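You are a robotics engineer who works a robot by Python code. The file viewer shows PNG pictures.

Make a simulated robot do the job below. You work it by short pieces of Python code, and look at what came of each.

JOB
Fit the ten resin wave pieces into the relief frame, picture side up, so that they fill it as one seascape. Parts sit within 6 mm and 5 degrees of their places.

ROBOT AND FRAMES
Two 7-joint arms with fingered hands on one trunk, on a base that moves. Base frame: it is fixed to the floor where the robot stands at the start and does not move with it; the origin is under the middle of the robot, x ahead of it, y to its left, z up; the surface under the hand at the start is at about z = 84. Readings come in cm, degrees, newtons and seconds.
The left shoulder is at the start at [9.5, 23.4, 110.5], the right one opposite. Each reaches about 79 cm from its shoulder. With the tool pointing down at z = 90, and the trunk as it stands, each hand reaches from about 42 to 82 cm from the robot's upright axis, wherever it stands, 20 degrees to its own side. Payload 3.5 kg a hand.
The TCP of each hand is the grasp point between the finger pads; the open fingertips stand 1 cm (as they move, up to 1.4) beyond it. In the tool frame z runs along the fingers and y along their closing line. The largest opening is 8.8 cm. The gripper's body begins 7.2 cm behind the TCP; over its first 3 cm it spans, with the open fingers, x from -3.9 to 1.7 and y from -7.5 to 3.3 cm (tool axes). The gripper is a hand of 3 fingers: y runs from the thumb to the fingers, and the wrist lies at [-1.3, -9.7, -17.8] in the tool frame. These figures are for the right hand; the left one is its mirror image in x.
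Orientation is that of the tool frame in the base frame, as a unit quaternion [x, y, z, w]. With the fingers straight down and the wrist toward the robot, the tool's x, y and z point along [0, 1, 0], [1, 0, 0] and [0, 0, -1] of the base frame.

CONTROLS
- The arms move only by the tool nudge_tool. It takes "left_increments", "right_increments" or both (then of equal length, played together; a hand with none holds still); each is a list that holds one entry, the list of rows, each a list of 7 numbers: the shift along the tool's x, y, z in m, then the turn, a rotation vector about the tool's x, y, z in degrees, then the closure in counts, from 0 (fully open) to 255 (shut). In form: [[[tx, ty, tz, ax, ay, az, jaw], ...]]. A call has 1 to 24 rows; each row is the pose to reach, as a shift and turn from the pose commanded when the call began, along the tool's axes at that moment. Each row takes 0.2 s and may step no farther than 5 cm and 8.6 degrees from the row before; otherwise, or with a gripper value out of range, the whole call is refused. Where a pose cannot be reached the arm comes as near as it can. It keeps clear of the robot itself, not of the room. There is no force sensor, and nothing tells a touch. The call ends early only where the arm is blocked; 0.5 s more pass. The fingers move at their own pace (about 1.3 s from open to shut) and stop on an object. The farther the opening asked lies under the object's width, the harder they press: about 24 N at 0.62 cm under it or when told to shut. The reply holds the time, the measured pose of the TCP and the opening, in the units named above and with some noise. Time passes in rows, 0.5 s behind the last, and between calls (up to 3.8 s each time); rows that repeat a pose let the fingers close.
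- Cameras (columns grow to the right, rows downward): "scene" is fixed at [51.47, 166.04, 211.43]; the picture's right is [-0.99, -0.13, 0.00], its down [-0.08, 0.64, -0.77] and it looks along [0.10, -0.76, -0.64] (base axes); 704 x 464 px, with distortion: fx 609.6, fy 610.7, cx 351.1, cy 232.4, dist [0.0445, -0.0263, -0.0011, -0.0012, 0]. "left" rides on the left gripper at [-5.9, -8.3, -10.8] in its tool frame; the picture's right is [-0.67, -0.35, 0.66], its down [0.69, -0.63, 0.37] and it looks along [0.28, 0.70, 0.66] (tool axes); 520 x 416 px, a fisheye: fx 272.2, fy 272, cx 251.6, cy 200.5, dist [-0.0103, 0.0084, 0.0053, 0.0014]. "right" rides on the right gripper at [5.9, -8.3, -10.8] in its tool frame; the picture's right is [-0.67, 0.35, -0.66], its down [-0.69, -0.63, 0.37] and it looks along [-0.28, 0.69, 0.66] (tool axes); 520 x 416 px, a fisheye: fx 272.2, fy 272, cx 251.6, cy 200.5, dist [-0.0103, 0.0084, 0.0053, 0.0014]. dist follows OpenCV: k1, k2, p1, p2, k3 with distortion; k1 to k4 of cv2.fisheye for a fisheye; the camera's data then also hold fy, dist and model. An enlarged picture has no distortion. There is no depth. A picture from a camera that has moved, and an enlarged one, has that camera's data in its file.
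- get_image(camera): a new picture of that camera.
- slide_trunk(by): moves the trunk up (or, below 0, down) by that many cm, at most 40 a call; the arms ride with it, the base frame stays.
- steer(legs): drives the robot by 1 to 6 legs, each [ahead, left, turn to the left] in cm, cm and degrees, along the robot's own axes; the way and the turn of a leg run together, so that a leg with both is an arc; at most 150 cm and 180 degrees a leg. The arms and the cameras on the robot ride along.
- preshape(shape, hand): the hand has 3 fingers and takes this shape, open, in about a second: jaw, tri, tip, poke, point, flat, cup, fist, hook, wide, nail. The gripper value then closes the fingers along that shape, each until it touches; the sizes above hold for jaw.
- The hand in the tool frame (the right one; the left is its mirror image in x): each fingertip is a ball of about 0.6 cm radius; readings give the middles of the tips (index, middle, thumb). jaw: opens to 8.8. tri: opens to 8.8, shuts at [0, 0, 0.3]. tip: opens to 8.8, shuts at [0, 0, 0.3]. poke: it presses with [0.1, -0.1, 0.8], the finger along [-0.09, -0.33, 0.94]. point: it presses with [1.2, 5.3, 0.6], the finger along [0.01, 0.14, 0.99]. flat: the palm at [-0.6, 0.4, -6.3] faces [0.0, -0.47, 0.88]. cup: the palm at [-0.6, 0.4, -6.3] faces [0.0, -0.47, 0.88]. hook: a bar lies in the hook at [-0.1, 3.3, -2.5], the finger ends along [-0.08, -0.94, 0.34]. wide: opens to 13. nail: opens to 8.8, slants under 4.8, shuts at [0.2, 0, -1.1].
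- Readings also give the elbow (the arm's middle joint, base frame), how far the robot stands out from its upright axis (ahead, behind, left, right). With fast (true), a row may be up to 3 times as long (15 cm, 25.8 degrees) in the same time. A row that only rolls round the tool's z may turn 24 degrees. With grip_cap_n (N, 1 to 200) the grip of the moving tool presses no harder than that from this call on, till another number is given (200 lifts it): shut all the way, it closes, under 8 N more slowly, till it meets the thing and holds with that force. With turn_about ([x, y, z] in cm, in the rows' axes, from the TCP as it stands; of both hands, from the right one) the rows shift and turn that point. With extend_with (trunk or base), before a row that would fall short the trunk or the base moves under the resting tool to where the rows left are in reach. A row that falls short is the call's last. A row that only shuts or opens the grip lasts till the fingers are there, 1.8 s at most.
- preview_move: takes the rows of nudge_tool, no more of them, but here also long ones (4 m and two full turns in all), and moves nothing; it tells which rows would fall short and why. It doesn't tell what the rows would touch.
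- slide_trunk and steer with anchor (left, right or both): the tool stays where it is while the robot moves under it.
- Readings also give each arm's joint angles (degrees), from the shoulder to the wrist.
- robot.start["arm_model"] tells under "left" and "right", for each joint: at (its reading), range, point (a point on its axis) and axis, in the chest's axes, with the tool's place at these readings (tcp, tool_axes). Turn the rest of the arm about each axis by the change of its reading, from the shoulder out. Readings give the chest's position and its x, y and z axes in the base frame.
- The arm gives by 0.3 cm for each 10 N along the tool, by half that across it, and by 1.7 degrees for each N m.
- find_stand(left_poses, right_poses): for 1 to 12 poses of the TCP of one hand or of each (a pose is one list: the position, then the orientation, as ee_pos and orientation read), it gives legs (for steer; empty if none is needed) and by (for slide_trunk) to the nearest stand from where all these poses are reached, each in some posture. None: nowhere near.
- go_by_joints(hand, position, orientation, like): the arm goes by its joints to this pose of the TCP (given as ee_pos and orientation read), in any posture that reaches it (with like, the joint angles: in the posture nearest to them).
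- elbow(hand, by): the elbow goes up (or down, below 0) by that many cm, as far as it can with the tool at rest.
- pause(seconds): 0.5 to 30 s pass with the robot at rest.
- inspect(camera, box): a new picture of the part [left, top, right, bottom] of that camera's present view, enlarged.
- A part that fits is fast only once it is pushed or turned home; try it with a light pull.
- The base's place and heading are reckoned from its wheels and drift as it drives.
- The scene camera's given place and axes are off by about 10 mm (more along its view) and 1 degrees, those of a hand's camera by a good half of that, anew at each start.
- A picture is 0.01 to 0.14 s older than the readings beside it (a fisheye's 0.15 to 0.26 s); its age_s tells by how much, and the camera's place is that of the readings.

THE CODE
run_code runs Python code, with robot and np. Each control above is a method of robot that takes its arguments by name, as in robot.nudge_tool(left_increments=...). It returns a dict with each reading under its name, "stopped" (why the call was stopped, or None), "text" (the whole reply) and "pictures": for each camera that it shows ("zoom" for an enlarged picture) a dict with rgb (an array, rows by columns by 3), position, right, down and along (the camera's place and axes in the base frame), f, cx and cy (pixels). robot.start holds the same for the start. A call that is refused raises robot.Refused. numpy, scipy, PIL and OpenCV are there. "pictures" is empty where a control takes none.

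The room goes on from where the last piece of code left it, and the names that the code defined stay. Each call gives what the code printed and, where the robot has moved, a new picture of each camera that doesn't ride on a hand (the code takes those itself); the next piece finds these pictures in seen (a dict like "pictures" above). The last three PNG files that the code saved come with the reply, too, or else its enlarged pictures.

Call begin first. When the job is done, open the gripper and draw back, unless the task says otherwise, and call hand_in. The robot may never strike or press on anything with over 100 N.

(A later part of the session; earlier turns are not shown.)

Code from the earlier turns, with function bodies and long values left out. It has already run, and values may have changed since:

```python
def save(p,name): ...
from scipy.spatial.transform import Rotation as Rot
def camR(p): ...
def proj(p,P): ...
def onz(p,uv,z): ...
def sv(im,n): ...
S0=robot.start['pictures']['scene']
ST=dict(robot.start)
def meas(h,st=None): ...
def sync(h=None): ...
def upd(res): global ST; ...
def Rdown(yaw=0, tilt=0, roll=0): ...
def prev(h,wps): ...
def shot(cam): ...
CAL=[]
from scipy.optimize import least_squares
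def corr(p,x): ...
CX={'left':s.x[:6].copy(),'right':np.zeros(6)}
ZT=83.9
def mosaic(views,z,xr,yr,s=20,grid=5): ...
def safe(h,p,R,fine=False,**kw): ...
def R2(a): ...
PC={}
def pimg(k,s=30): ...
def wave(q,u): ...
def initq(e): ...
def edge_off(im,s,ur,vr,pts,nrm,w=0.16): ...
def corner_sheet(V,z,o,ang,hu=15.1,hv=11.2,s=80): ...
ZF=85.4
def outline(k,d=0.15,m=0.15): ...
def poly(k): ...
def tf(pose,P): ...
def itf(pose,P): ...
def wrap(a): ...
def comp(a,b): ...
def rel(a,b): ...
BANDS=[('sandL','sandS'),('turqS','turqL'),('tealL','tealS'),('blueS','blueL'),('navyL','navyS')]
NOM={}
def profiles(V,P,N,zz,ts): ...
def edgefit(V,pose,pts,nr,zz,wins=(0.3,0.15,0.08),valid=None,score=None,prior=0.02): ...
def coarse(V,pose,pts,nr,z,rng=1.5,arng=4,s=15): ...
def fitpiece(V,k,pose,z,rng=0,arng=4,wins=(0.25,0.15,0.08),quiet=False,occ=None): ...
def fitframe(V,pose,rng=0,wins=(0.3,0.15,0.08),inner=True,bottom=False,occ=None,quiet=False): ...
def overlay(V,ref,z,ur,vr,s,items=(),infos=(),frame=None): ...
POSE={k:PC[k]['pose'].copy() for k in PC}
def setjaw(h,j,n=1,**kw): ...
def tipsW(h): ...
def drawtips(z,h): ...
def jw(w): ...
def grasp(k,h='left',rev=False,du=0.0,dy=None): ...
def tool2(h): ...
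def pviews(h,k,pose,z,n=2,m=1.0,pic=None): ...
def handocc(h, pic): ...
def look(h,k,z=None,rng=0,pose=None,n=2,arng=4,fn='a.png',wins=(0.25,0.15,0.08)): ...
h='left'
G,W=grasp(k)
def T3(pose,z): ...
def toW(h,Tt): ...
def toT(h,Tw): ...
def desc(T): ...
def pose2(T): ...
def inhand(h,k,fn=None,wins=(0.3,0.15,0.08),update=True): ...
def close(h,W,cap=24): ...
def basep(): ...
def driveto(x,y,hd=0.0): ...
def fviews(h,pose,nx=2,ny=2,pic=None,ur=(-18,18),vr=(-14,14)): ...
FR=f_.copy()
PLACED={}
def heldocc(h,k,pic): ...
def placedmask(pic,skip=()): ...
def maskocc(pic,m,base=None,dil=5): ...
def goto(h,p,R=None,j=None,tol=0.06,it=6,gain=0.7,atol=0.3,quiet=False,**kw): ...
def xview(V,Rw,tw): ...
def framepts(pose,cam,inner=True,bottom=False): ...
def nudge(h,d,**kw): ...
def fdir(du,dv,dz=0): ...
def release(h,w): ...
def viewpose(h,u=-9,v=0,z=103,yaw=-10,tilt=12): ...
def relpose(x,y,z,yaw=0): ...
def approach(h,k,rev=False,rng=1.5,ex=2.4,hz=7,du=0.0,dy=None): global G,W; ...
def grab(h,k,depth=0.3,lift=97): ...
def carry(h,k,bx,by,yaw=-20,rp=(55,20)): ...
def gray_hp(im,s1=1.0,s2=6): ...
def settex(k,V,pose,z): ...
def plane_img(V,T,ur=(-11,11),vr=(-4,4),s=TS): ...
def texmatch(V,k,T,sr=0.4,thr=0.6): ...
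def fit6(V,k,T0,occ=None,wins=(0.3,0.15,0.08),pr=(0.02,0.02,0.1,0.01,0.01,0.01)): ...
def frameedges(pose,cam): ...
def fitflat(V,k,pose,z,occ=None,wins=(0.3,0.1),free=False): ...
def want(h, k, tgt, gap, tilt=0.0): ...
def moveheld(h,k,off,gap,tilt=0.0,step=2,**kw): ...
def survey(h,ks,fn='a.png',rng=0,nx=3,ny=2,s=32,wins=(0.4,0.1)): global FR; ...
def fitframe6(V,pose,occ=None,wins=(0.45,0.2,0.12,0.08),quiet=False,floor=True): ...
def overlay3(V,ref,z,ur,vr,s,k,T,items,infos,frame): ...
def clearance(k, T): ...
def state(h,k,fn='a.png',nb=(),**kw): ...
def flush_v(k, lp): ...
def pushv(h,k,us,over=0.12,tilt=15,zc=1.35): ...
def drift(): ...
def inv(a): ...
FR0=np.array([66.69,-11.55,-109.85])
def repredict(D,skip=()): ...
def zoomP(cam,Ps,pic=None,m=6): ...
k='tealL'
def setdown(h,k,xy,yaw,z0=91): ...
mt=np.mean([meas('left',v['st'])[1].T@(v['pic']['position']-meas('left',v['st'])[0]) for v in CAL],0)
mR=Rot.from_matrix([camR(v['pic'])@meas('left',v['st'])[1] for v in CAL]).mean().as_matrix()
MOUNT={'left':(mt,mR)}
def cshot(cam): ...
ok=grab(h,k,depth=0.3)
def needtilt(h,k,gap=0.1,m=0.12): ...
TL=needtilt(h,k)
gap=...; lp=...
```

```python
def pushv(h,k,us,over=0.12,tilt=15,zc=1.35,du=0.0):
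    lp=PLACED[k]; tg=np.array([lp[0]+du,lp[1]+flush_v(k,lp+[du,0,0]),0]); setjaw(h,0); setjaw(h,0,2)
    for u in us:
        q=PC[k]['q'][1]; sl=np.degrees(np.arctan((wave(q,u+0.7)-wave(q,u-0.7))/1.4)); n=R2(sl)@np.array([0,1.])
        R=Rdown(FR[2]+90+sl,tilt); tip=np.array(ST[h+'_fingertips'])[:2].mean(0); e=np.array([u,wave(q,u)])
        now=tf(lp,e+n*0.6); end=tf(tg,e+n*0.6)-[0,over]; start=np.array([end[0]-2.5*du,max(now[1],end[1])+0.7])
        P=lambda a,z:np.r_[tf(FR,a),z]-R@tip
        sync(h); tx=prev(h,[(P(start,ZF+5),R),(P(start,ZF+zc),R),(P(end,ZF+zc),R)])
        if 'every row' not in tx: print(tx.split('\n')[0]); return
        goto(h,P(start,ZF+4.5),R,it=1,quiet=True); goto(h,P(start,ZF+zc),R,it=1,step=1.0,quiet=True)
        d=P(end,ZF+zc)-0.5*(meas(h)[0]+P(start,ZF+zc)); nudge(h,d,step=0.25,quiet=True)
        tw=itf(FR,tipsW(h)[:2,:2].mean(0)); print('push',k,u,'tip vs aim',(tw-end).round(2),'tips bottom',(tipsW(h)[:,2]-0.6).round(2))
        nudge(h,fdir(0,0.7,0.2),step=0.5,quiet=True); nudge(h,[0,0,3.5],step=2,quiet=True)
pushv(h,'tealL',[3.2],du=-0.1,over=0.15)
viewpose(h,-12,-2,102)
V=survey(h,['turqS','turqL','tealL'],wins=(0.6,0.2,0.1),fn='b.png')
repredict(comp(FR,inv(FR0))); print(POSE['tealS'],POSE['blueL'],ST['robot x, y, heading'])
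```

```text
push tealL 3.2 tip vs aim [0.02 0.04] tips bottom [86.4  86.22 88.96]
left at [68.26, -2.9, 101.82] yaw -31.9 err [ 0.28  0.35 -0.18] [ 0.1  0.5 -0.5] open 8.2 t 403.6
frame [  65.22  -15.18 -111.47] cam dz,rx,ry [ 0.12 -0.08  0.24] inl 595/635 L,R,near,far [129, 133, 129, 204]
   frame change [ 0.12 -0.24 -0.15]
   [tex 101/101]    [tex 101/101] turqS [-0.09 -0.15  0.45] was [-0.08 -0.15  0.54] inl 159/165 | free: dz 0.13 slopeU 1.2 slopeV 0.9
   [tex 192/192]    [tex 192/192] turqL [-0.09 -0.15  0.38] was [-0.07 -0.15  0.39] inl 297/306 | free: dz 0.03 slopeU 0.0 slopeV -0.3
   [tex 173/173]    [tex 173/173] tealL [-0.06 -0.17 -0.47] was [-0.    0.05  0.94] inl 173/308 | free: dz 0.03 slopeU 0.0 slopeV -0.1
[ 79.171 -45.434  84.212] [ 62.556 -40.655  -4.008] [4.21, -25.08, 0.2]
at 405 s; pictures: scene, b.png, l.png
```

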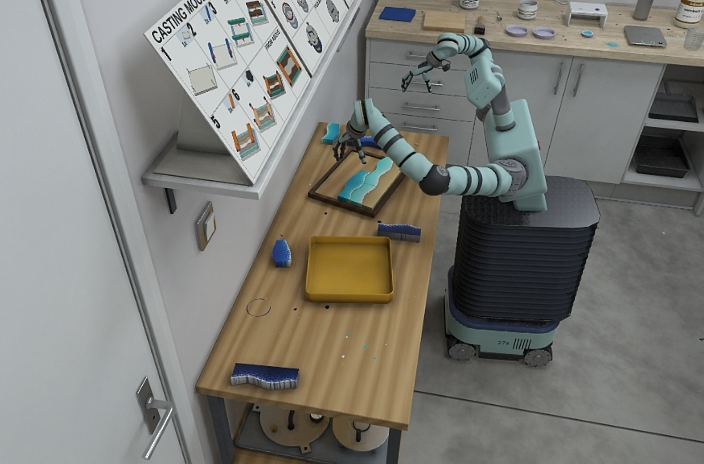

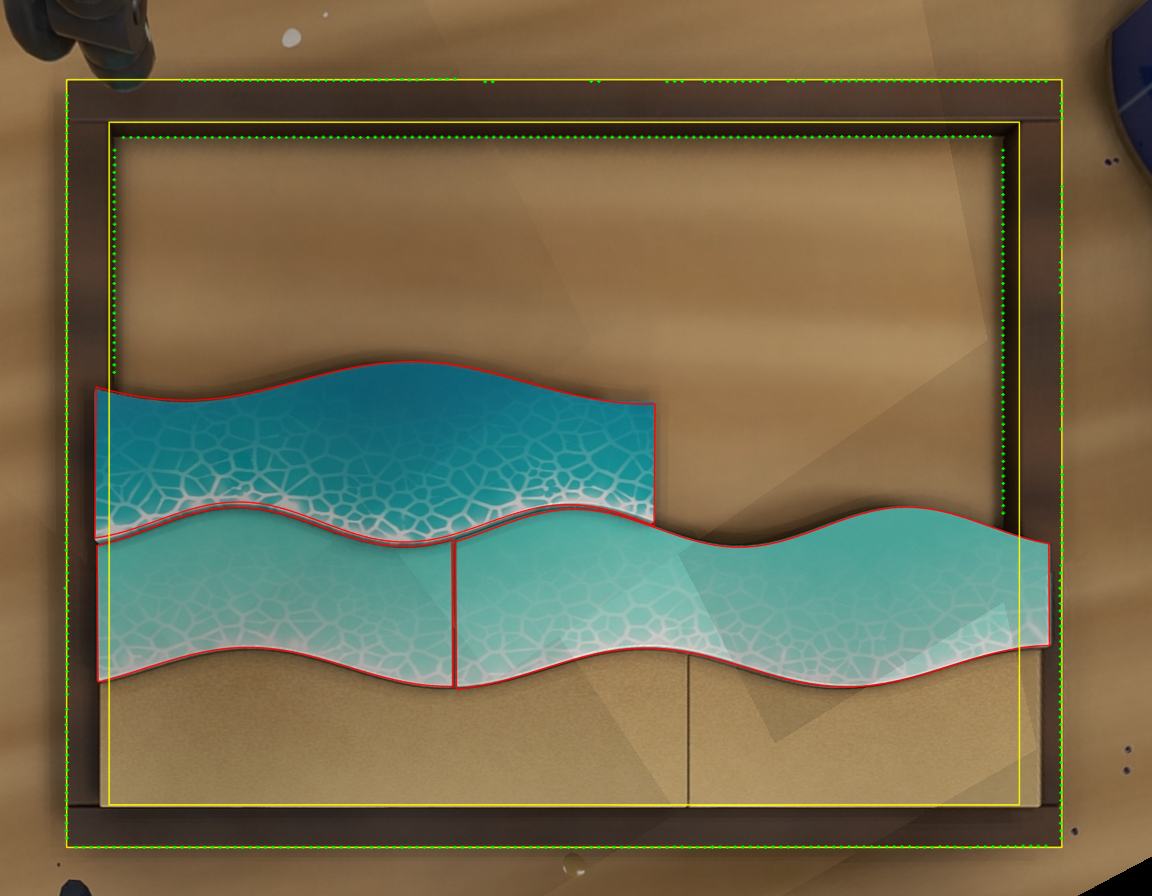

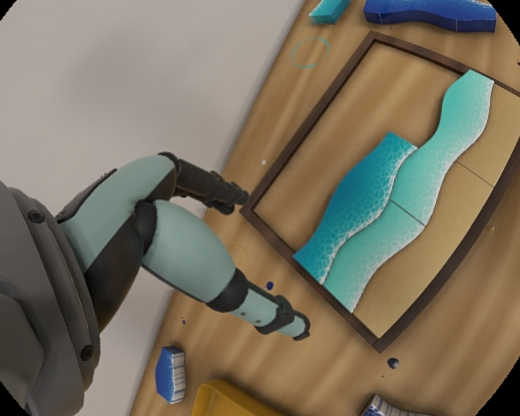

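```python
pushv(h,'tealL',[-4.0],over=0.1)
viewpose(h,-12,-2,102)
V=survey(h,['turqS','turqL','tealL'],wins=(0.4,0.1),fn='b.png')
print(onz(S0,[[490,186],[600,200],[700,212],[440,180]],0).round(0), onz(S0,[[368,36],[550,52],[700,66]],90).round(0))
print(ST['stands out'],ST['right_elbow'],ST['right_ee_pos'])
save(cshot('right'),'r.png')
```

```text
push tealL -4.0 tip vs aim [0.09 0.45] tips bottom [86.34 86.16 88.95]
left at [67.49, -3.29, 101.8] yaw -31.5 err [-0.26 -0.01 -0.2 ] [-0.3 -0.  -0. ] open 8.26 t 415.4
frame [  65.37  -15.19 -111.4 ] cam dz,rx,ry [ 0.05 -0.15  0.08] inl 595/627 L,R,near,far [129, 132, 129, 205]
   frame change [-0.05  0.14  0.07]
   [tex 93/93]    [tex 93/93] turqS [-0.09 -0.16  0.49] was [-0.09 -0.15  0.45] inl 149/161 | free: dz 0.13 slopeU 1.4 slopeV 0.9
   [tex 188/188]    [tex 188/188] turqL [-0.09 -0.17  0.38] was [-0.09 -0.15  0.38] inl 298/303 | free: dz 0.03 slopeU 0.0 slopeV -0.3
   [tex 172/172]    [tex 172/172] tealL [-0.05 -0.2  -0.42] was [-0.06 -0.17 -0.47] inl 180/310 | free: dz 0.03 slopeU 0.0 slopeV -0.1
[[   7. -137.    0.]
 [ -54. -130.    0.]
 [-107. -126.    0.]
 [  37. -139.   -0.]] [[  81. -129.   90.]
 [  -7. -121.   90.]
 [ -71. -113.   90.]]
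[70.1, 24.4, 47.3, 58.2] [22.98, -76.11, 109.1] [47.39, -52.75, 102.1]
at 416 s; pictures: scene, b.png, l.png, r.png
```

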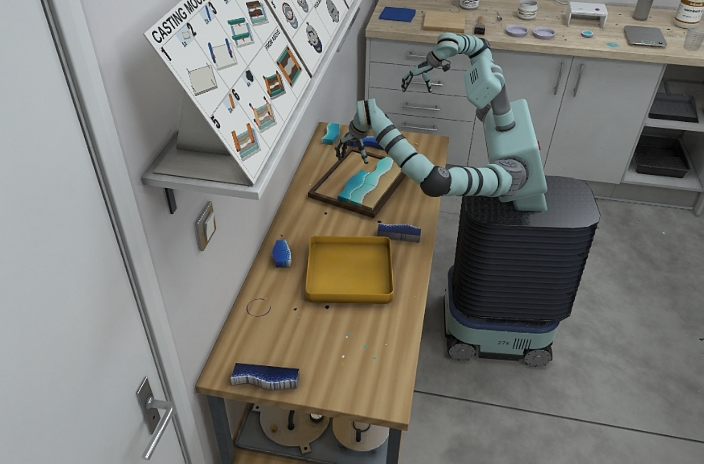

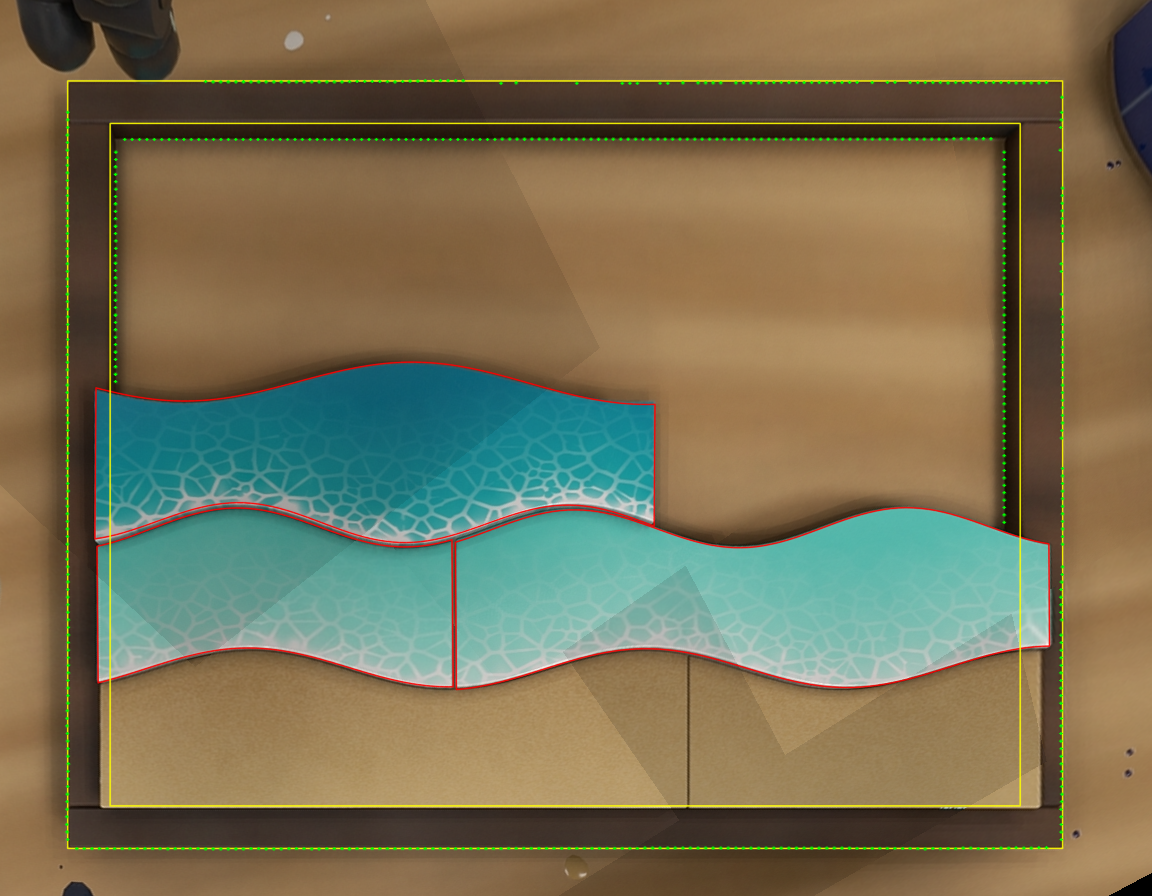

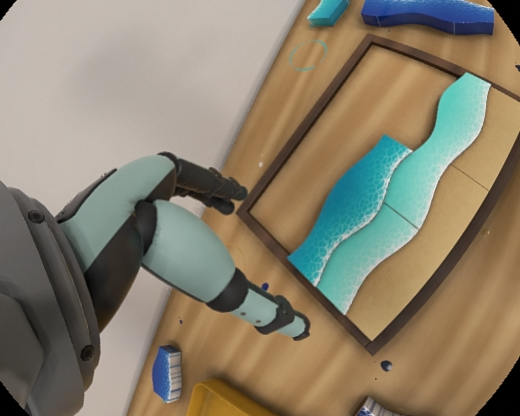

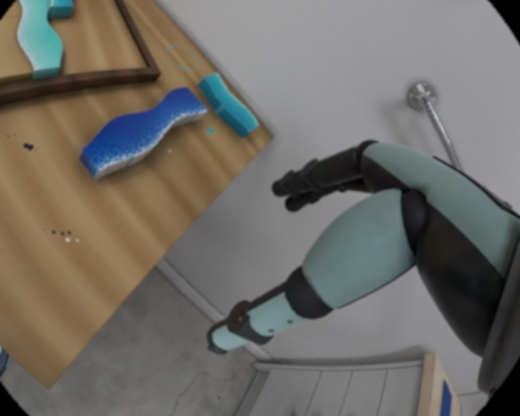

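```python
safe('left',[62,-22,103],Rdown(-25,5)); repredict(comp(FR,inv(FR0)))
for kk in('tealS','blueL'): POSE[kk],V=look('left',kk,rng=1.0,fn=None)
safe('left',[55,12,102],Rdown(10))
RC=[]; r_='right'
for p,R in [([55,-48,102],Rdown(0)),([62,-42,100],Rdown(30,10)),([66,-50,99],Rdown(60)),([52,-40,98],Rdown(-20,0)),([66,-54,97],Rdown(10,0)),([60,-34,98],Rdown(10,-10))]:
    if not safe(r_,p,R): continue
    upd(robot.pause(seconds=0.5)); pic=cshot(r_); ob=[]
    for kk,ps,z in [(a,comp(FR,PLACED[a]),ZF+PC[a]['th']) for a in('turqL','tealL')]+[(a,POSE[a],PC[a]['z']) for a in('tealS','blueL')]:
        uv=proj(pic,np.r_[ps[:2],z])
        if not(20<uv[0]<500 and 20<uv[1]<400): continue
        V=pviews(r_,kk,ps,z,2,1.5,pic); p2,inf=fitpiece(V,kk,ps,z,rng=1.2,arng=3,quiet=True)
        A,B=texmatch(V,kk,T3(p2,z),0.3,0.65); print('  ',kk,rel(ps,p2).round(2),len(A))
        if len(A)>10:
            D=np.c_[tf(p2,B),np.full(len(B),z)]-pic['position']; D/=np.linalg.norm(D,axis=1,keepdims=True)
            ob.append((kk,np.c_[tf(ps,A),np.full(len(A),z)],D@camR(pic).T))
    RC.append((pic,dict(ST),ob))
save(pic,'r.png')
```

```text
left at [62.48, -21.72, 103.06] yaw -24.9 err [0.48 0.28 0.06] [0.2 0.1 0. ] open 8.26 t 418.0
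tealS [ 79.37 -45.15  83.95] inl 244/246/249 sd [0.01 0.01 0.14]
   change [ 0.28  0.02 -0.33]
blueL [ 62.8  -40.38  -4.15] inl 259/291/350 sd [0.01 0.01 0.08]
   change [ 0.04  0.29 -0.2 ]
left at [54.82, 12.03, 102.03] yaw 9.7 err [-0.18  0.03  0.03] [-0.2 -0.  -0.3] open 8.26 t 421.7
right at [55.15, -47.86, 102.14] yaw 0.0 err [0.15 0.14 0.14] [-0.2  0.   0. ] open 8.79 t 423.3
   tealS [-0.14 -1.32 -1.08] 77
   blueL [ 1.14 -0.21 -1.25] 67
NOT right hand would fall short: row 1 (row 1: joint 7 at its end (1 is at the shoulder); short by 2.1 cm and 7.0 degrees; another posture of the arm reaches the last pose; with extend_with the robot looks for a place from which the rows are in reach)
NOT right hand would fall short: row 1 (row 1: joint 7 at its end (1 is at the shoulder); short by 7.5 cm and 39.0 degrees; another posture of the arm reaches the last pose; with extend_with the robot looks for a place from which the rows are in reach)
right at [52.1, -40.1, 97.77] yaw -20.0 err [ 0.1  -0.1  -0.23] [-0. -0.  0.] open 8.79 t 424.9
   tealS [-0.31  1.18  0.62] 0
   blueL [ 0.72 -0.69 -0.87] 110
right at [65.94, -54.12, 97.47] yaw 9.8 err [-0.06 -0.12  0.47] [-0.1 -0.2 -0.2] open 8.79 t 427.5
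   tealS [ 0.39 -1.31 -1.36] 50
   blueL [1.04 0.3  0.47] 49
right at [60.04, -34.24, 97.9] yaw 9.7 err [ 0.04 -0.24 -0.1 ] [ 0.3  0.3 -0.2] open 8.79 t 430.3
   turqL [-1.34  0.27  0.44] 56
   tealL [-1.02  0.78 -0.42] 25
   tealS [-0.2   1.17  0.39] 0
   blueL [ 1.37 -0.71 -1.11] 48
at 431 s; pictures: scene, r.png
```

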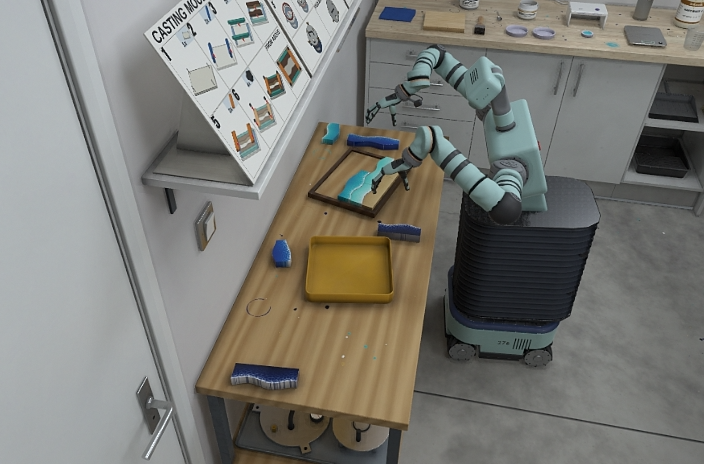

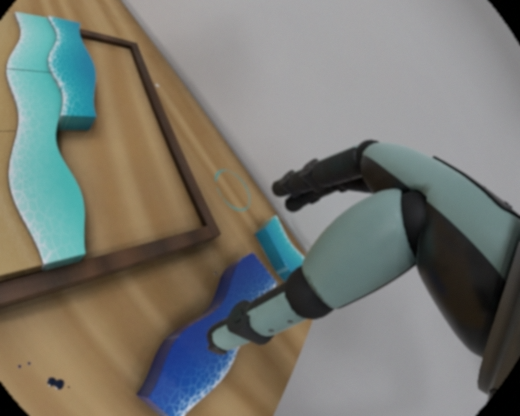

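```python
def resR(x):
    out=[]
    for i,(pic,st,ob) in enumerate(RC):
        q=corr(corr(pic,x[:6]),x[6+6*i:12+6*i])
        for kk,P,dc in ob:
            v=(P-q['position'])@camR(q).T; v/=np.linalg.norm(v,axis=1,keepdims=True); out+=list(((v-dc)/0.003/np.sqrt(len(P)/4)).ravel())
    pv_=x[6:].reshape(-1,6)
    return np.r_[out,x[:3]/0.7,x[3:6]/0.7,(pv_[:,:3]/0.1).ravel(),(pv_[:,3:]/0.15).ravel()]
sR=least_squares(resR,np.zeros(6+6*len(RC)),loss='soft_l1'); print(sR.x[:6],sR.x[6:].reshape(-1,6).round(2),np.sqrt(np.diag(np.linalg.inv(sR.jac.T@sR.jac)))[:6])
CX['right']=sR.x[:6].copy()
MOUNT['right']=(np.mean([meas('right',st)[1].T@(pic['position']-meas('right',st)[0]) for pic,st,ob in RC],0),Rot.from_matrix([camR(pic)@meas('right',st)[1] for pic,st,ob in RC]).mean().as_matrix()); print(MOUNT['right'])
print(ST['right_joint angles'],ST['left_joint angles'],ST['right_elbow'],ST['left_elbow'])
for yw in(20,40,60,80,100,-40,-60,-90):
    print(yw,prev('right',[([60,-42,96],Rdown(yw/2)),([60,-42,92],Rdown(yw))]).split('\n')[0][:170])
```

```text
[-0.942  0.331  0.86  -0.278  0.174  0.178] [[ 0.04 -0.02  0.   -0.03 -0.06 -0.02]
 [-0.03 -0.02 -0.01 -0.02  0.03 -0.01]
 [-0.02 -0.    0.01 -0.01  0.03  0.01]
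 [-0.01  0.07  0.01  0.06  0.01  0.03]] [0.196 0.187 0.103 0.316 0.37  0.235]
(array([  5.946,  -8.31 , -10.81 ]), array([[-0.67 ,  0.349, -0.655],
       [-0.685, -0.63 ,  0.366],
       [-0.285,  0.694,  0.661]]))
[124.2, 68.9, -70.5, 120.7, -137.3, 96.0, -135.0] [119.0, 109.8, -64.7, 115.7, 124.6, -102.3, 77.4] [41.03, -65.29, 110.46] [22.67, 26.54, 108.67]
20 every row is in reach
40 every row is in reach
60 right hand would fall short: row 2 (row 2: joint 7 at its end (1 is at the shoulder); short by 3.4 cm and 26.0 degrees; another posture of the arm reaches the last pose; 
80 right hand would fall short: row 1, 2 (row 1: joint 7 at its end (1 is at the shoulder); short by 1.1 cm and 4.0 degrees; another posture of the arm reaches the last pose
100 right hand would fall short: row 1, 2 (row 1: joint 7 at its end (1 is at the shoulder); short by 2.5 cm and 12.0 degrees; another posture of the arm reaches the last pos
-40 every row is in reach
-60 every row is in reach
-90 every row is in reach
at 431 s; pictures: scene
```

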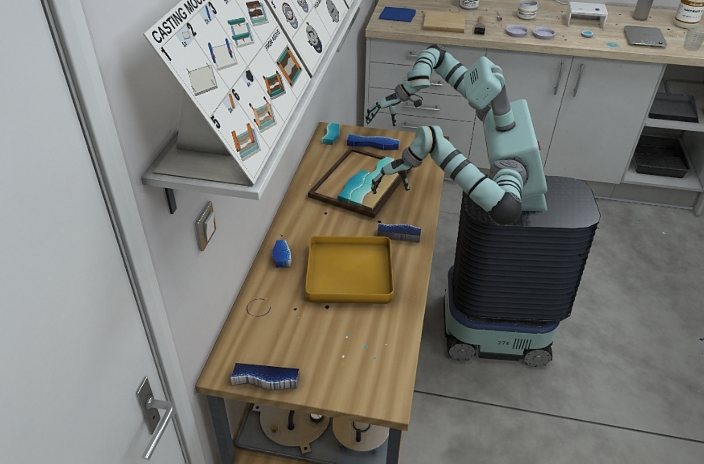

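```python
safe('right',[50,-48,112],Rdown(0))
try:
    res=upd(robot.go_by_joints(hand='right',position=[50,-48,112],orientation=list(map(float,Rot.from_matrix(Rdown(0)).as_quat())),like=[125,85,-60,110,125,-110,90])); sync(); print(res['text'])
except robot.Refused as e: print(e)
for yw in(60,80,100,110,-60,-80,-100):
    print(yw,prev('right',[([60,-42,96],Rdown(yw/2)),([60,-42,92],Rdown(yw))]).split('\n')[0][:170])
```

```text
right at [49.5, -48.13, 111.96] yaw 0.0 err [-0.5  -0.13 -0.04] [ 0.2  0.  -0. ] open 8.79 t 432.5
clock: 437.2
left_ee_pos: [54.96, 12.02, 102.09]
left_orientation: [0.645, 0.764, -0.001, 0.001]
left_opening: 8.27
left_shape: jaw
left_fingertips: [[-0.65, 5.0, 0.23], [0.95, 4.92, 0.3], [-0.01, -4.95, 0.08]]
left_joint angles: [118.7, 109.8, -65.0, 115.8, 124.3, -101.8, 77.3]
left_elbow: [22.79, 26.79, 108.8]
right_ee_pos: [50.03, -48.0, 112.19]
right_orientation: [0.707, 0.707, 0.002, -0.001]
right_opening: 8.8
right_shape: jaw
right_fingertips: [[0.44, 4.93, 0.22], [-0.92, 4.94, 0.3], [0.03, -5.03, 0.12]]
right_joint angles: [142.7, 89.2, -64.6, 113.4, 148.0, -127.4, 103.8]
right_elbow: [30.25, -71.43, 114.17]
trunk travel left (down, up): [-7.9, 37.6]
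robot x, y, heading: [4.21, -25.08, 0.2]
stands out: [56.9, 24.4, 58.8, 53.2]
chest position: [12.36, -24.93, 98.46]
chest axes: [[0.9321, -0.0007, -0.3622], [0.0007, 1.0, -0.0003], [0.3622, 0.0001, 0.9321]]
60 every row is in reach
80 every row is in reach
100 every row is in reach
110 every row is in reach
-60 every row is in reach
-80 every row is in reach
-100 right hand would fall short: row 2 (row 2: joint 3, 5, 7 at its end (1 is at the shoulder); short by 0.3 cm and 4.0 degrees; another posture of the arm reaches the last p
at 437 s; pictures: scene
```

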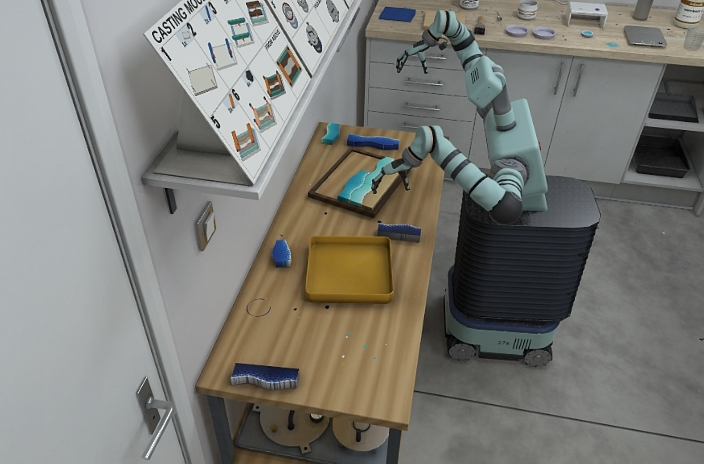

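```python
h='right'; k='tealS'
safe(h,[68,-45,98],Rdown(-5))
ok=approach(h,k,rev=True,rng=0.8,ex=2.0)
```

```text
right at [67.8, -44.91, 98.03] yaw -5.1 err [-0.2   0.09  0.03] [-0.3  0.3 -0.1] open 8.8 t 439.0
grasp [ -0.11   0.5  279.2 ] W 4.70 world [ 78.9 -45.2   3.1]
right at [78.9, -45.24, 93.51] yaw 3.2 err [ 0.04 -0.03  0.21] [ 0.1 -0.1  0. ] open 6.86 t 440.4
tealS [ 79.37 -45.14  84.11] inl 158/178/249 sd [0.01 0.01 0.19]
   change [0.   0.   0.16]
at 441 s; pictures: scene, a.png, l.png
```

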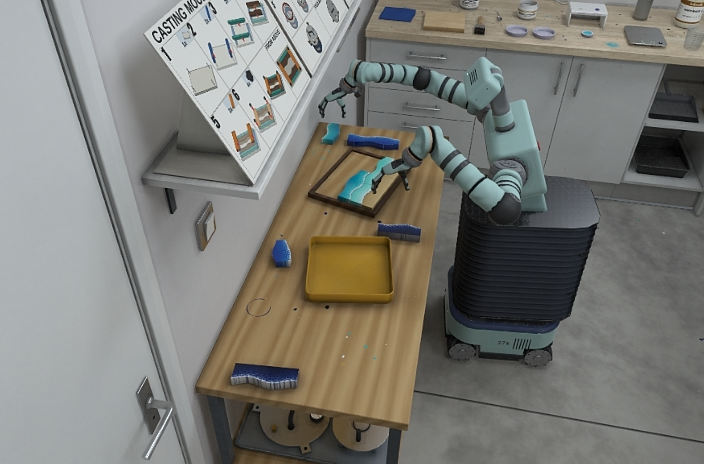

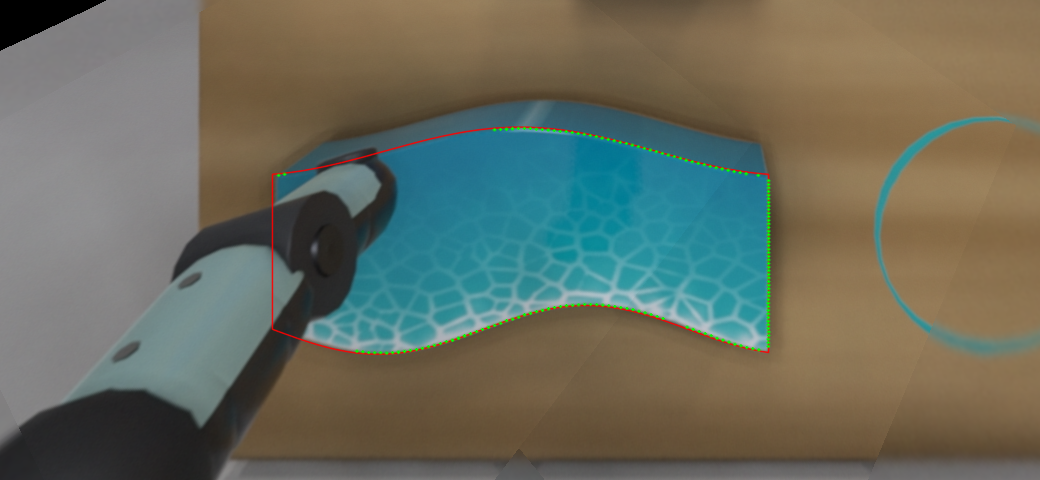

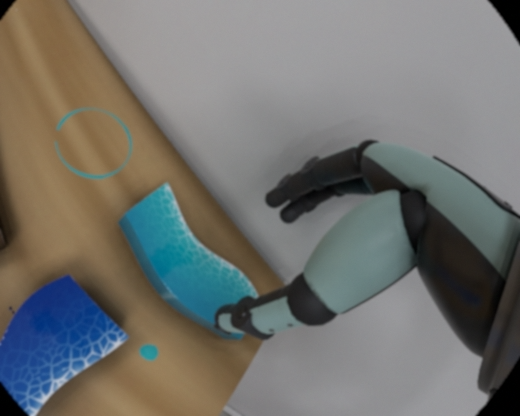

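```python
ok=grab(h,k,depth=0.5,lift=0); print(ok)
if ok:
    nudge(h,[-2,0,7],step=2); safe(h,[58,-45,96],Rdown(0),step=2.5)
    driveto(-9,-17)
    for xy in[(43,-41)]:
        print([yw for yw in(-110,-100,-90,-80,-70,70,80,90,100,110,120) if 'every row' in prev(h,[([xy[0],xy[1],92],Rdown(yw/2)),([xy[0],xy[1],91],Rdown(yw)),([xy[0],xy[1],86],Rdown(yw))])])
    upd(robot.pause(seconds=0.5)); pic=cshot(h); save(pic,'r.png'); sv(mosaic([pic],ZT,(28,62),(-58,-20),20),'a.png')
```

```text
right at [78.91, -45.34, 87.91] yaw 3.2 err [ 0.05 -0.13  0.01] [ 0.1 -0.1 -0.1] [0.14] open 6.77 t 441.7
tealS [ 79.29 -45.21  84.62] inl 118/144/249 sd [0.01 0.01 0.21]
   change [-0.07  0.07  0.51]
right at [78.61, -45.18, 85.81] yaw 4.1 err [-0.17  0.09  0.01] [-0.1  0.1  0.3] [0.2, 0.16, 0.28, 0.14] open 6.77 t 445.4
closed 3.83 W 4.70 [[0.4, 2.74, 0.3], [-0.91, 2.9, 0.31], [-0.02, -2.47, 0.38]] [78.62, -45.19, 85.8]
tealS [ 79.12 -45.35  83.91] inl 117/132/249 sd [0.01 0.01 0.19]
   change [-0.16  0.16 -0.71]
   [tex 75/75] inhand tealS xy [ 79.24 -45.33] z 86.15 ang 83.82  slopeU 0.3 slopeV -0.1 inl 139/149 slip [ 0.03 -0.12 -0.15] [-0.1 -0.3 -0.1]
right at [78.44, -45.2, 87.18] yaw 4.1 err [-0.17 -0.02 -0.23] [0. 0. 0.] open 3.81 t 449.6
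   [tex 73/73] inhand tealS xy [ 79.05 -45.35] z 87.52 ang 83.78  slopeU 0.3 slopeV -0.1 inl 144/149 slip [ 0.03 -0.12 -0.16] [-0.1 -0.3 -0.1]
grip depth [0.65 0.65 0.7 ] open 3.81
True
right at [76.47, -45.18, 94.3] yaw 4.1 err [-0.14  0.   -0.11] [0. 0. 0.] open 3.77 t 451.2
right at [58.05, -45.02, 95.76] yaw 0.2 err [ 0.05 -0.02 -0.24] [-0.1 -0.1  0.2] open 3.74 t 453.3
steer None [-9.0, -16.59, -0.1] t 455.3
[-80, -70, 70, 80, 90, 100]
at 456 s; pictures: scene, l.png, r.png, a.png
```

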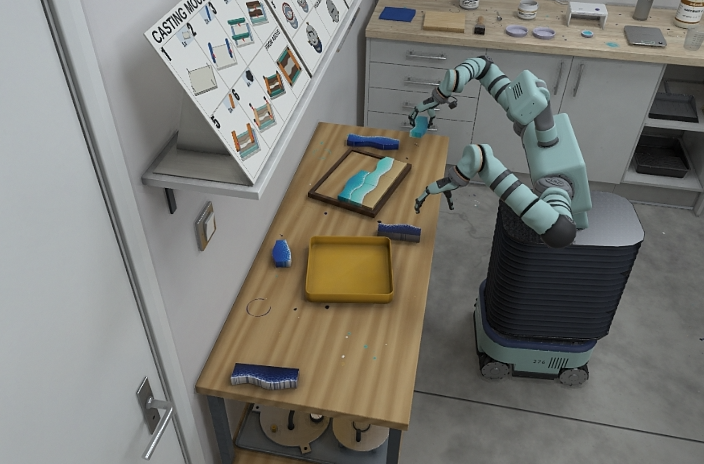

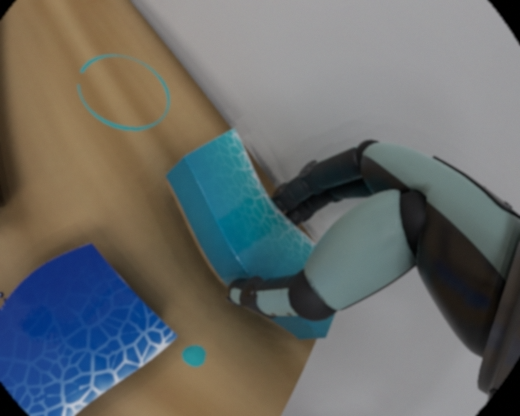

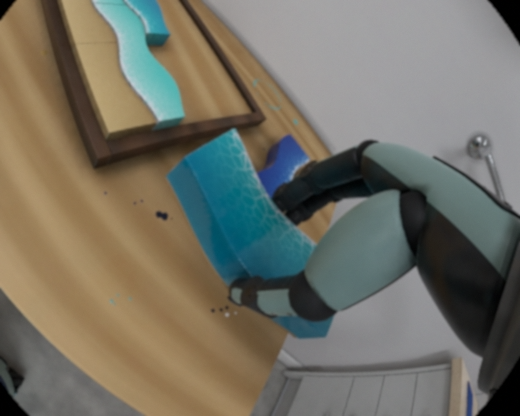

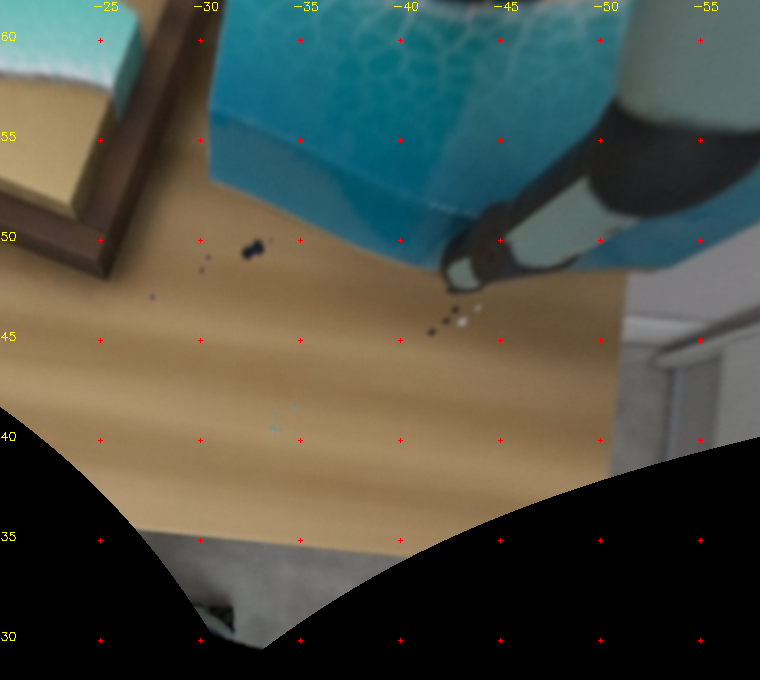

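```python
if setdown(h,k,(43.5,-39),-82,z0=92):
    safe(h,[45,-40,95],Rdown(0)); ok=approach(h,k,rng=0.8,dy=7)
```

```text
right at [43.3, -39.06, 92.14] yaw -81.7 err [-0.2  -0.06  0.14] [-0.1 -0.2  0.3] open 3.72 t 459.0
   [tex 60/60] inhand tealS xy [ 43.18 -39.72] z 92.50 ang -2.13  slopeU 0.7 slopeV 0.4 inl 113/136 slip [-0.04 -0.04 -0.02] [ 0.7 -0.2  0.2]
right at [43.35, -39.21, 86.8] yaw -82.0 err [ 0.03 -0.15 -0.23] [-0.   0.2  0. ] [] open 3.72 t 460.7
right at [43.38, -38.98, 86.2] yaw -82.0 err [ 0.1  -0.07 -0.05] [0.1 0.2 0. ] open 3.72 t 461.5
   [tex 60/60] inhand tealS xy [ 43.24 -39.64] z 86.52 ang -1.91  slopeU 0.0 slopeV 0.0 inl 126/138 slip [-0. -0. -0.] [-0.  -0.2  0.2]
right at [43.39, -38.88, 85.75] yaw -82.0 err [ 0.11  0.03 -0.28] [0.1 0.2 0. ] open 3.72 t 462.2
released 6.6 [[0.5, 3.77, 0.4], [-0.98, 3.86, 0.32], [0.04, -3.88, 0.22]]
right at [43.58, -38.79, 92.91] yaw -82.0 err [ 0.3   0.12 -0.12] [ 0.2  0.2 -0. ] open 6.6 t 465.4
right at [44.86, -40.21, 94.95] yaw 0.0 err [-0.14 -0.21 -0.05] [-0.2 -0.  -0. ] open 6.6 t 468.5
grasp [-0.27  0.46 97.  ] W 4.73 world [ 43.  -39.2  95.1]
right at [42.87, -39.15, 93.31] yaw 95.0 err [-0.12  0.03  0.01] [-0.1 -0.2 -0. ] open 7.15 t 471.9
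tealS [ 43.18 -39.59  -2.62] inl 114/114/249 sd [0.02 0.01 0.19]
   change [-0.07  0.05 -0.7 ]
at 472 s; pictures: scene, a.png, l.png
```

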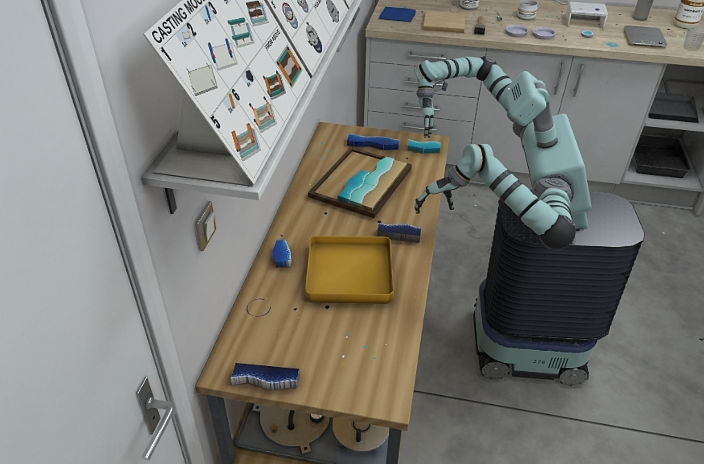

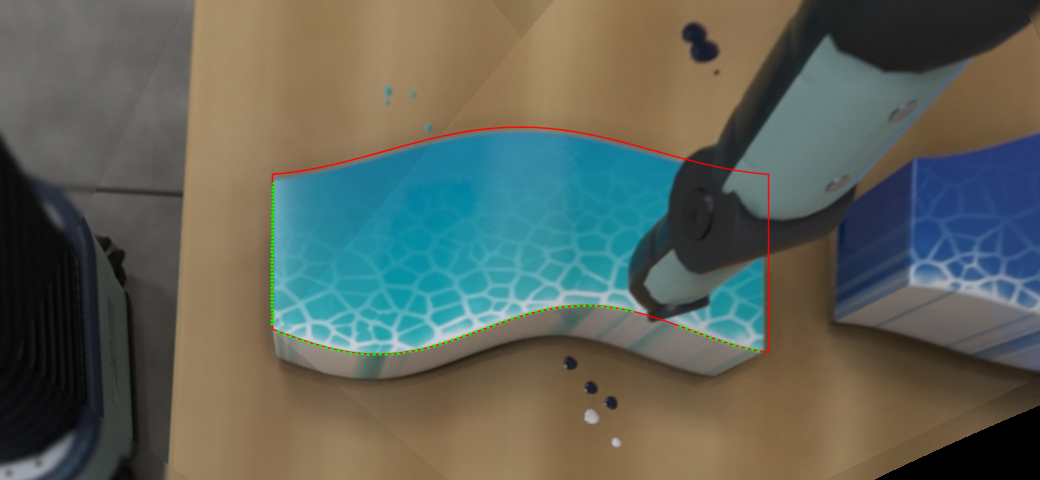

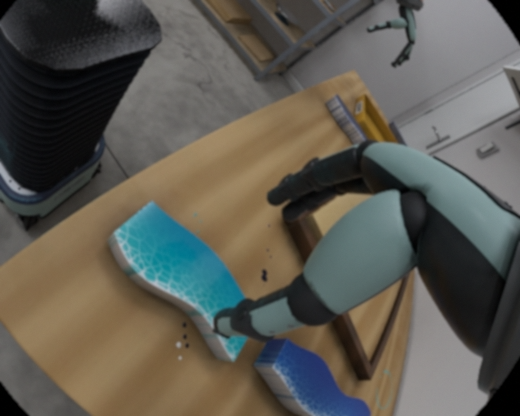

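```python
ok=grab(h,k,depth=0.35); print(ok)
if ok:
    carry(h,k,3,-2,yaw=-15,rp=(55,-22))
    p,R=want(h,k,NOM[k]+[0.3,1.0,0],7.0); safe(h,p,R,step=2.5)
    lp,gap,V=state(h,k,rng=2.0,nb=['turqL','tealL'])
```

```text
right at [43.07, -39.07, 87.95] yaw 94.2 err [0.14 0.05 0.05] [ 0.   0.  -0.1] [0.21, 0.19] open 7.15 t 474.5
tealS [ 43.25 -39.6   -2.66] inl 103/104/249 sd [0.01 0.01 0.19]
   change [ 0.08 -0.   -0.04]
right at [43.02, -39.12, 85.93] yaw 94.2 err [ 0.02  0.   -0.02] [-0.2  0.1 -0.1] [0.05, 0.18, 0.08, 0.03] open 7.15 t 477.6
closed 3.64 W 4.73 [[0.56, 2.71, 0.41], [-0.9, 2.66, 0.3], [0.08, -2.65, 0.14]] [43.06, -39.14, 85.93]
tealS [ 43.07 -39.71  -2.53] inl 109/111/249 sd [0.01 0.01 0.18]
   change [-0.18 -0.12  0.13]
   [tex 78/78] inhand tealS xy [ 43.08 -39.55] z 86.16 ang -1.75  slopeU -0.5 slopeV 0.2 inl 118/134 slip [ 0.01  0.16 -0.14] [0.2 0.5 0.8]
right at [43.19, -39.07, 87.64] yaw 94.2 err [0.17 0.05 0.11] [ 0.  -0.1  0. ] open 3.59 t 481.8
   [tex 75/75] inhand tealS xy [ 43.22 -39.47] z 87.88 ang -1.63  slopeU -0.3 slopeV 0.0 inl 106/124 slip [ 0.    0.16 -0.15] [0.  0.3 0.9]
grip depth [0.65 0.53 0.35] open 3.59
right at [43.01, -39.06, 97.22] yaw 94.1 err [-0.01  0.06  0.22] [ 0.  -0.1 -0.1] open 3.6 t 483.7
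True
right at [46.14, -38.85, 96.8] yaw -14.8 err [ 0.17 -0.15 -0.2 ] [ 0.2 -0.   0.3] open 3.58 t 487.8
steer None [2.61, -1.87, 0.2] t 489.8
   [tex 69/71] inhand tealS xy [ 57.77 -23.44] z 96.98 ang -109.72  slopeU -0.6 slopeV 0.1 inl 83/135 slip [-0.01 -0.   -0.02] [-0.1  0.1  0.3]
right at [63.23, -23.86, 94.75] yaw -15.7 err [-0.17  0.22  0.15] [-0.2  0.   0.1] open 3.52 t 491.4
frame [  65.56  -14.66 -111.37] cam dz,rx,ry [ 0.01 -0.04  0.09] inl 330/332 L,R,near,far [69, 62, 61, 138]
   frame change [-0.56 -0.02  0.03]
   [tex 69/69] inhand tealS xy [ 63.01 -23.42] z 94.93 ang -112.23  slopeU 0.2 slopeV -0.2 inl 89/125 slip [-0.05 -0.03  0.01] [-0.2 -0.  -1.1]
   [tex 192/193] nb turqL [-0.   -0.16  0.4 ] was [-0.09 -0.17  0.38] inl 290/305
   [tex 167/167] nb tealL [ 0.02 -0.22 -0.41] was [-0.05 -0.2  -0.42] inl 143/305
== tealS bottom off nominal [ 0.38  0.82 -0.86] gap 7.10..7.16 u 2.86..15.32 v -2.08..3.65 tips z [93.79 93.74 93.82] depth [0.53 0.58 0.52]
   clear {'turqL': [0.92, 1.31], 'tealL end': 0.49}
at 492 s; pictures: scene, b.png, a.png, l.png
```

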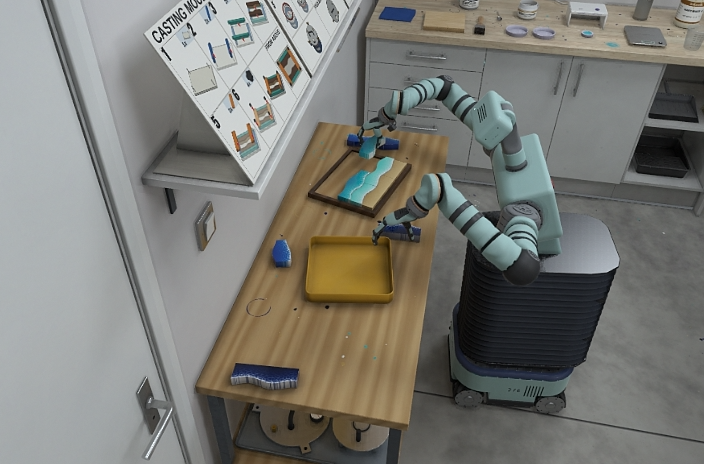

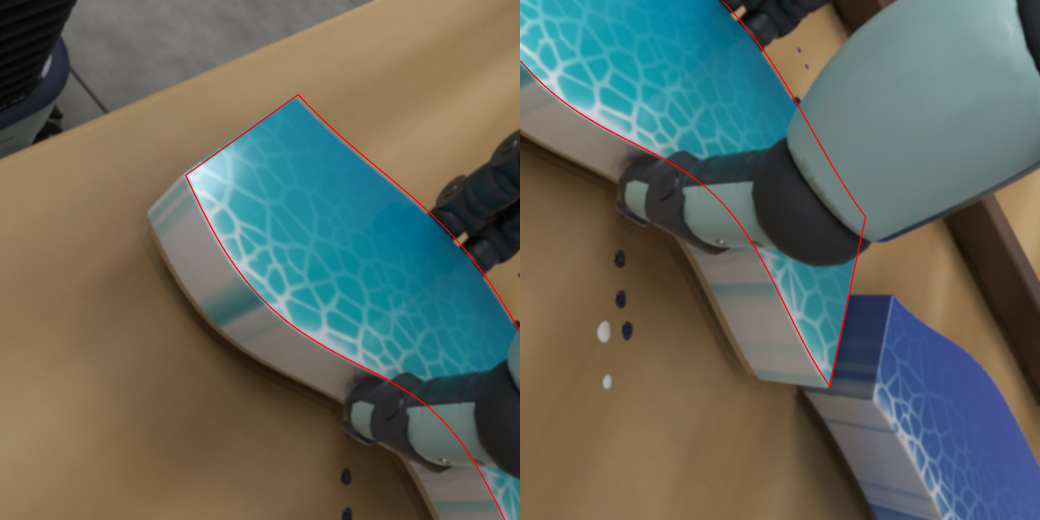

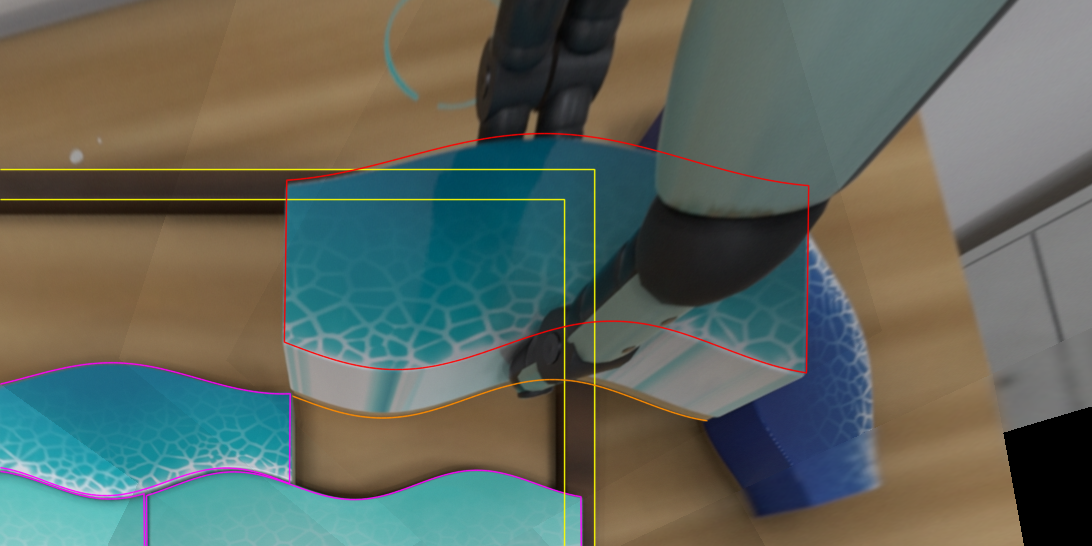

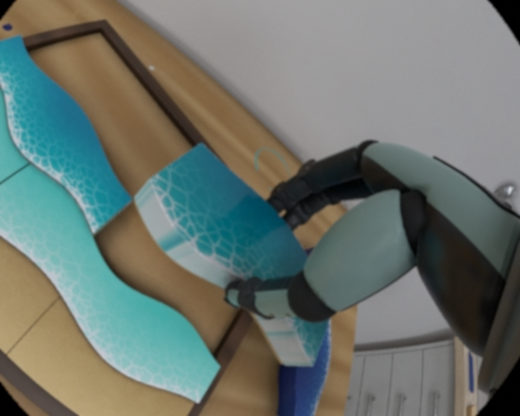

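```python
TL=needtilt(h,k); print('tilt',TL)
moveheld(h,k,[0.35,0.4,0],2.9,tilt=TL,it=0)
lp,gap,V=state(h,k,nb=[],fn=None,nx=2)
moveheld(h,k,[0.25,0.35,0],1.0,tilt=TL,it=0,step=0.6)
lp,gap,V=state(h,k,nb=[],fn=None,nx=2)
moveheld(h,k,[0.0,0.25,0],0.85,tilt=TL,it=0,step=0.2,astep=1)
lp,gap,V=state(h,k,nb=['turqL','tealL'])
```

```text
tilt 11.0
right at [63.27, -23.94, 90.99] yaw -14.9 err [-0.14 -0.36  0.08] [ 0.1  0.2 -0.4] [] open 3.53 t 493.4
frame [  65.44  -14.85 -111.29] cam dz,rx,ry [0.14 0.   0.06] inl 349/360 L,R,near,far [70, 52, 67, 160]
   frame change [ 0.22 -0.04  0.08]
   [tex 65/65] inhand tealS xy [ 62.95 -23.76] z 91.39 ang -111.47  slopeU 0.1 slopeV -11.2 inl 112/124 slip [ 0.01 -0.    0.12] [-0.  -0.2  0.3]
== tealS bottom off nominal [ 0.49  0.45 -0.17] gap 3.08..4.19 u 3.00..15.42 v -2.33..3.23 tips z [89.55 89.64 90.69] depth [0.65 0.56 0.54]
   clear {'turqL': [0.53, 0.96], 'tealL end': 0.62}
right at [63.44, -23.65, 88.95] yaw -14.4 err [ 0.16 -0.01  0.06] [-0.1 -0.3  0.3] [] open 3.53 t 495.2
frame [  65.5   -14.8  -111.36] cam dz,rx,ry [0.08 0.03 0.06] inl 318/334 L,R,near,far [69, 42, 59, 148]
   frame change [-0.07  0.04 -0.07]
   [tex 65/65] inhand tealS xy [ 63.12 -23.47] z 89.28 ang -111.02  slopeU 0.0 slopeV -10.9 inl 91/115 slip [-0.    0.01 -0.07] [-0.  0. -0.]
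== tealS bottom off nominal [0.23 0.49 0.34] gap 0.99..2.06 u 2.73..15.16 v -2.32..3.27 tips z [87.53 87.61 88.63] depth [0.58 0.49 0.48]
   clear {'turqL': [0.65, 0.85], 'tealL end': 0.34}
right at [63.26, -23.43, 88.66] yaw -14.9 err [-0.06 -0.1  -0.15] [-0.2 -0.  -0.1] [] open 3.53 t 496.3
frame [  65.4   -14.9  -111.46] cam dz,rx,ry [ 0.07 -0.16  0.25] inl 349/352 L,R,near,far [70, 35, 60, 184]
   frame change [ 0.13 -0.06 -0.1 ]
   [tex 65/65] inhand tealS xy [ 62.89 -23.32] z 89.01 ang -111.55  slopeU 0.1 slopeV -11.0 inl 105/126 slip [ 0.04 -0.02  0.01] [-0.1 -0.2  0. ]
   [tex 179/179] nb turqL [-0.03 -0.13  0.33] was [-0.09 -0.17  0.38] inl 279/295
   [tex 170/170] nb tealL [-0.01 -0.17 -0.47] was [-0.05 -0.2  -0.42] inl 70/272
== tealS bottom off nominal [ 0.05  0.29 -0.09] gap 0.71..1.80 u 2.55..14.96 v -2.50..3.07 tips z [87.25 87.33 88.35] depth [0.58 0.5  0.49]
   clear {'turqL': [0.52, 0.63], 'tealL end': 0.17}
at 497 s; pictures: scene, a.png, l.png
```

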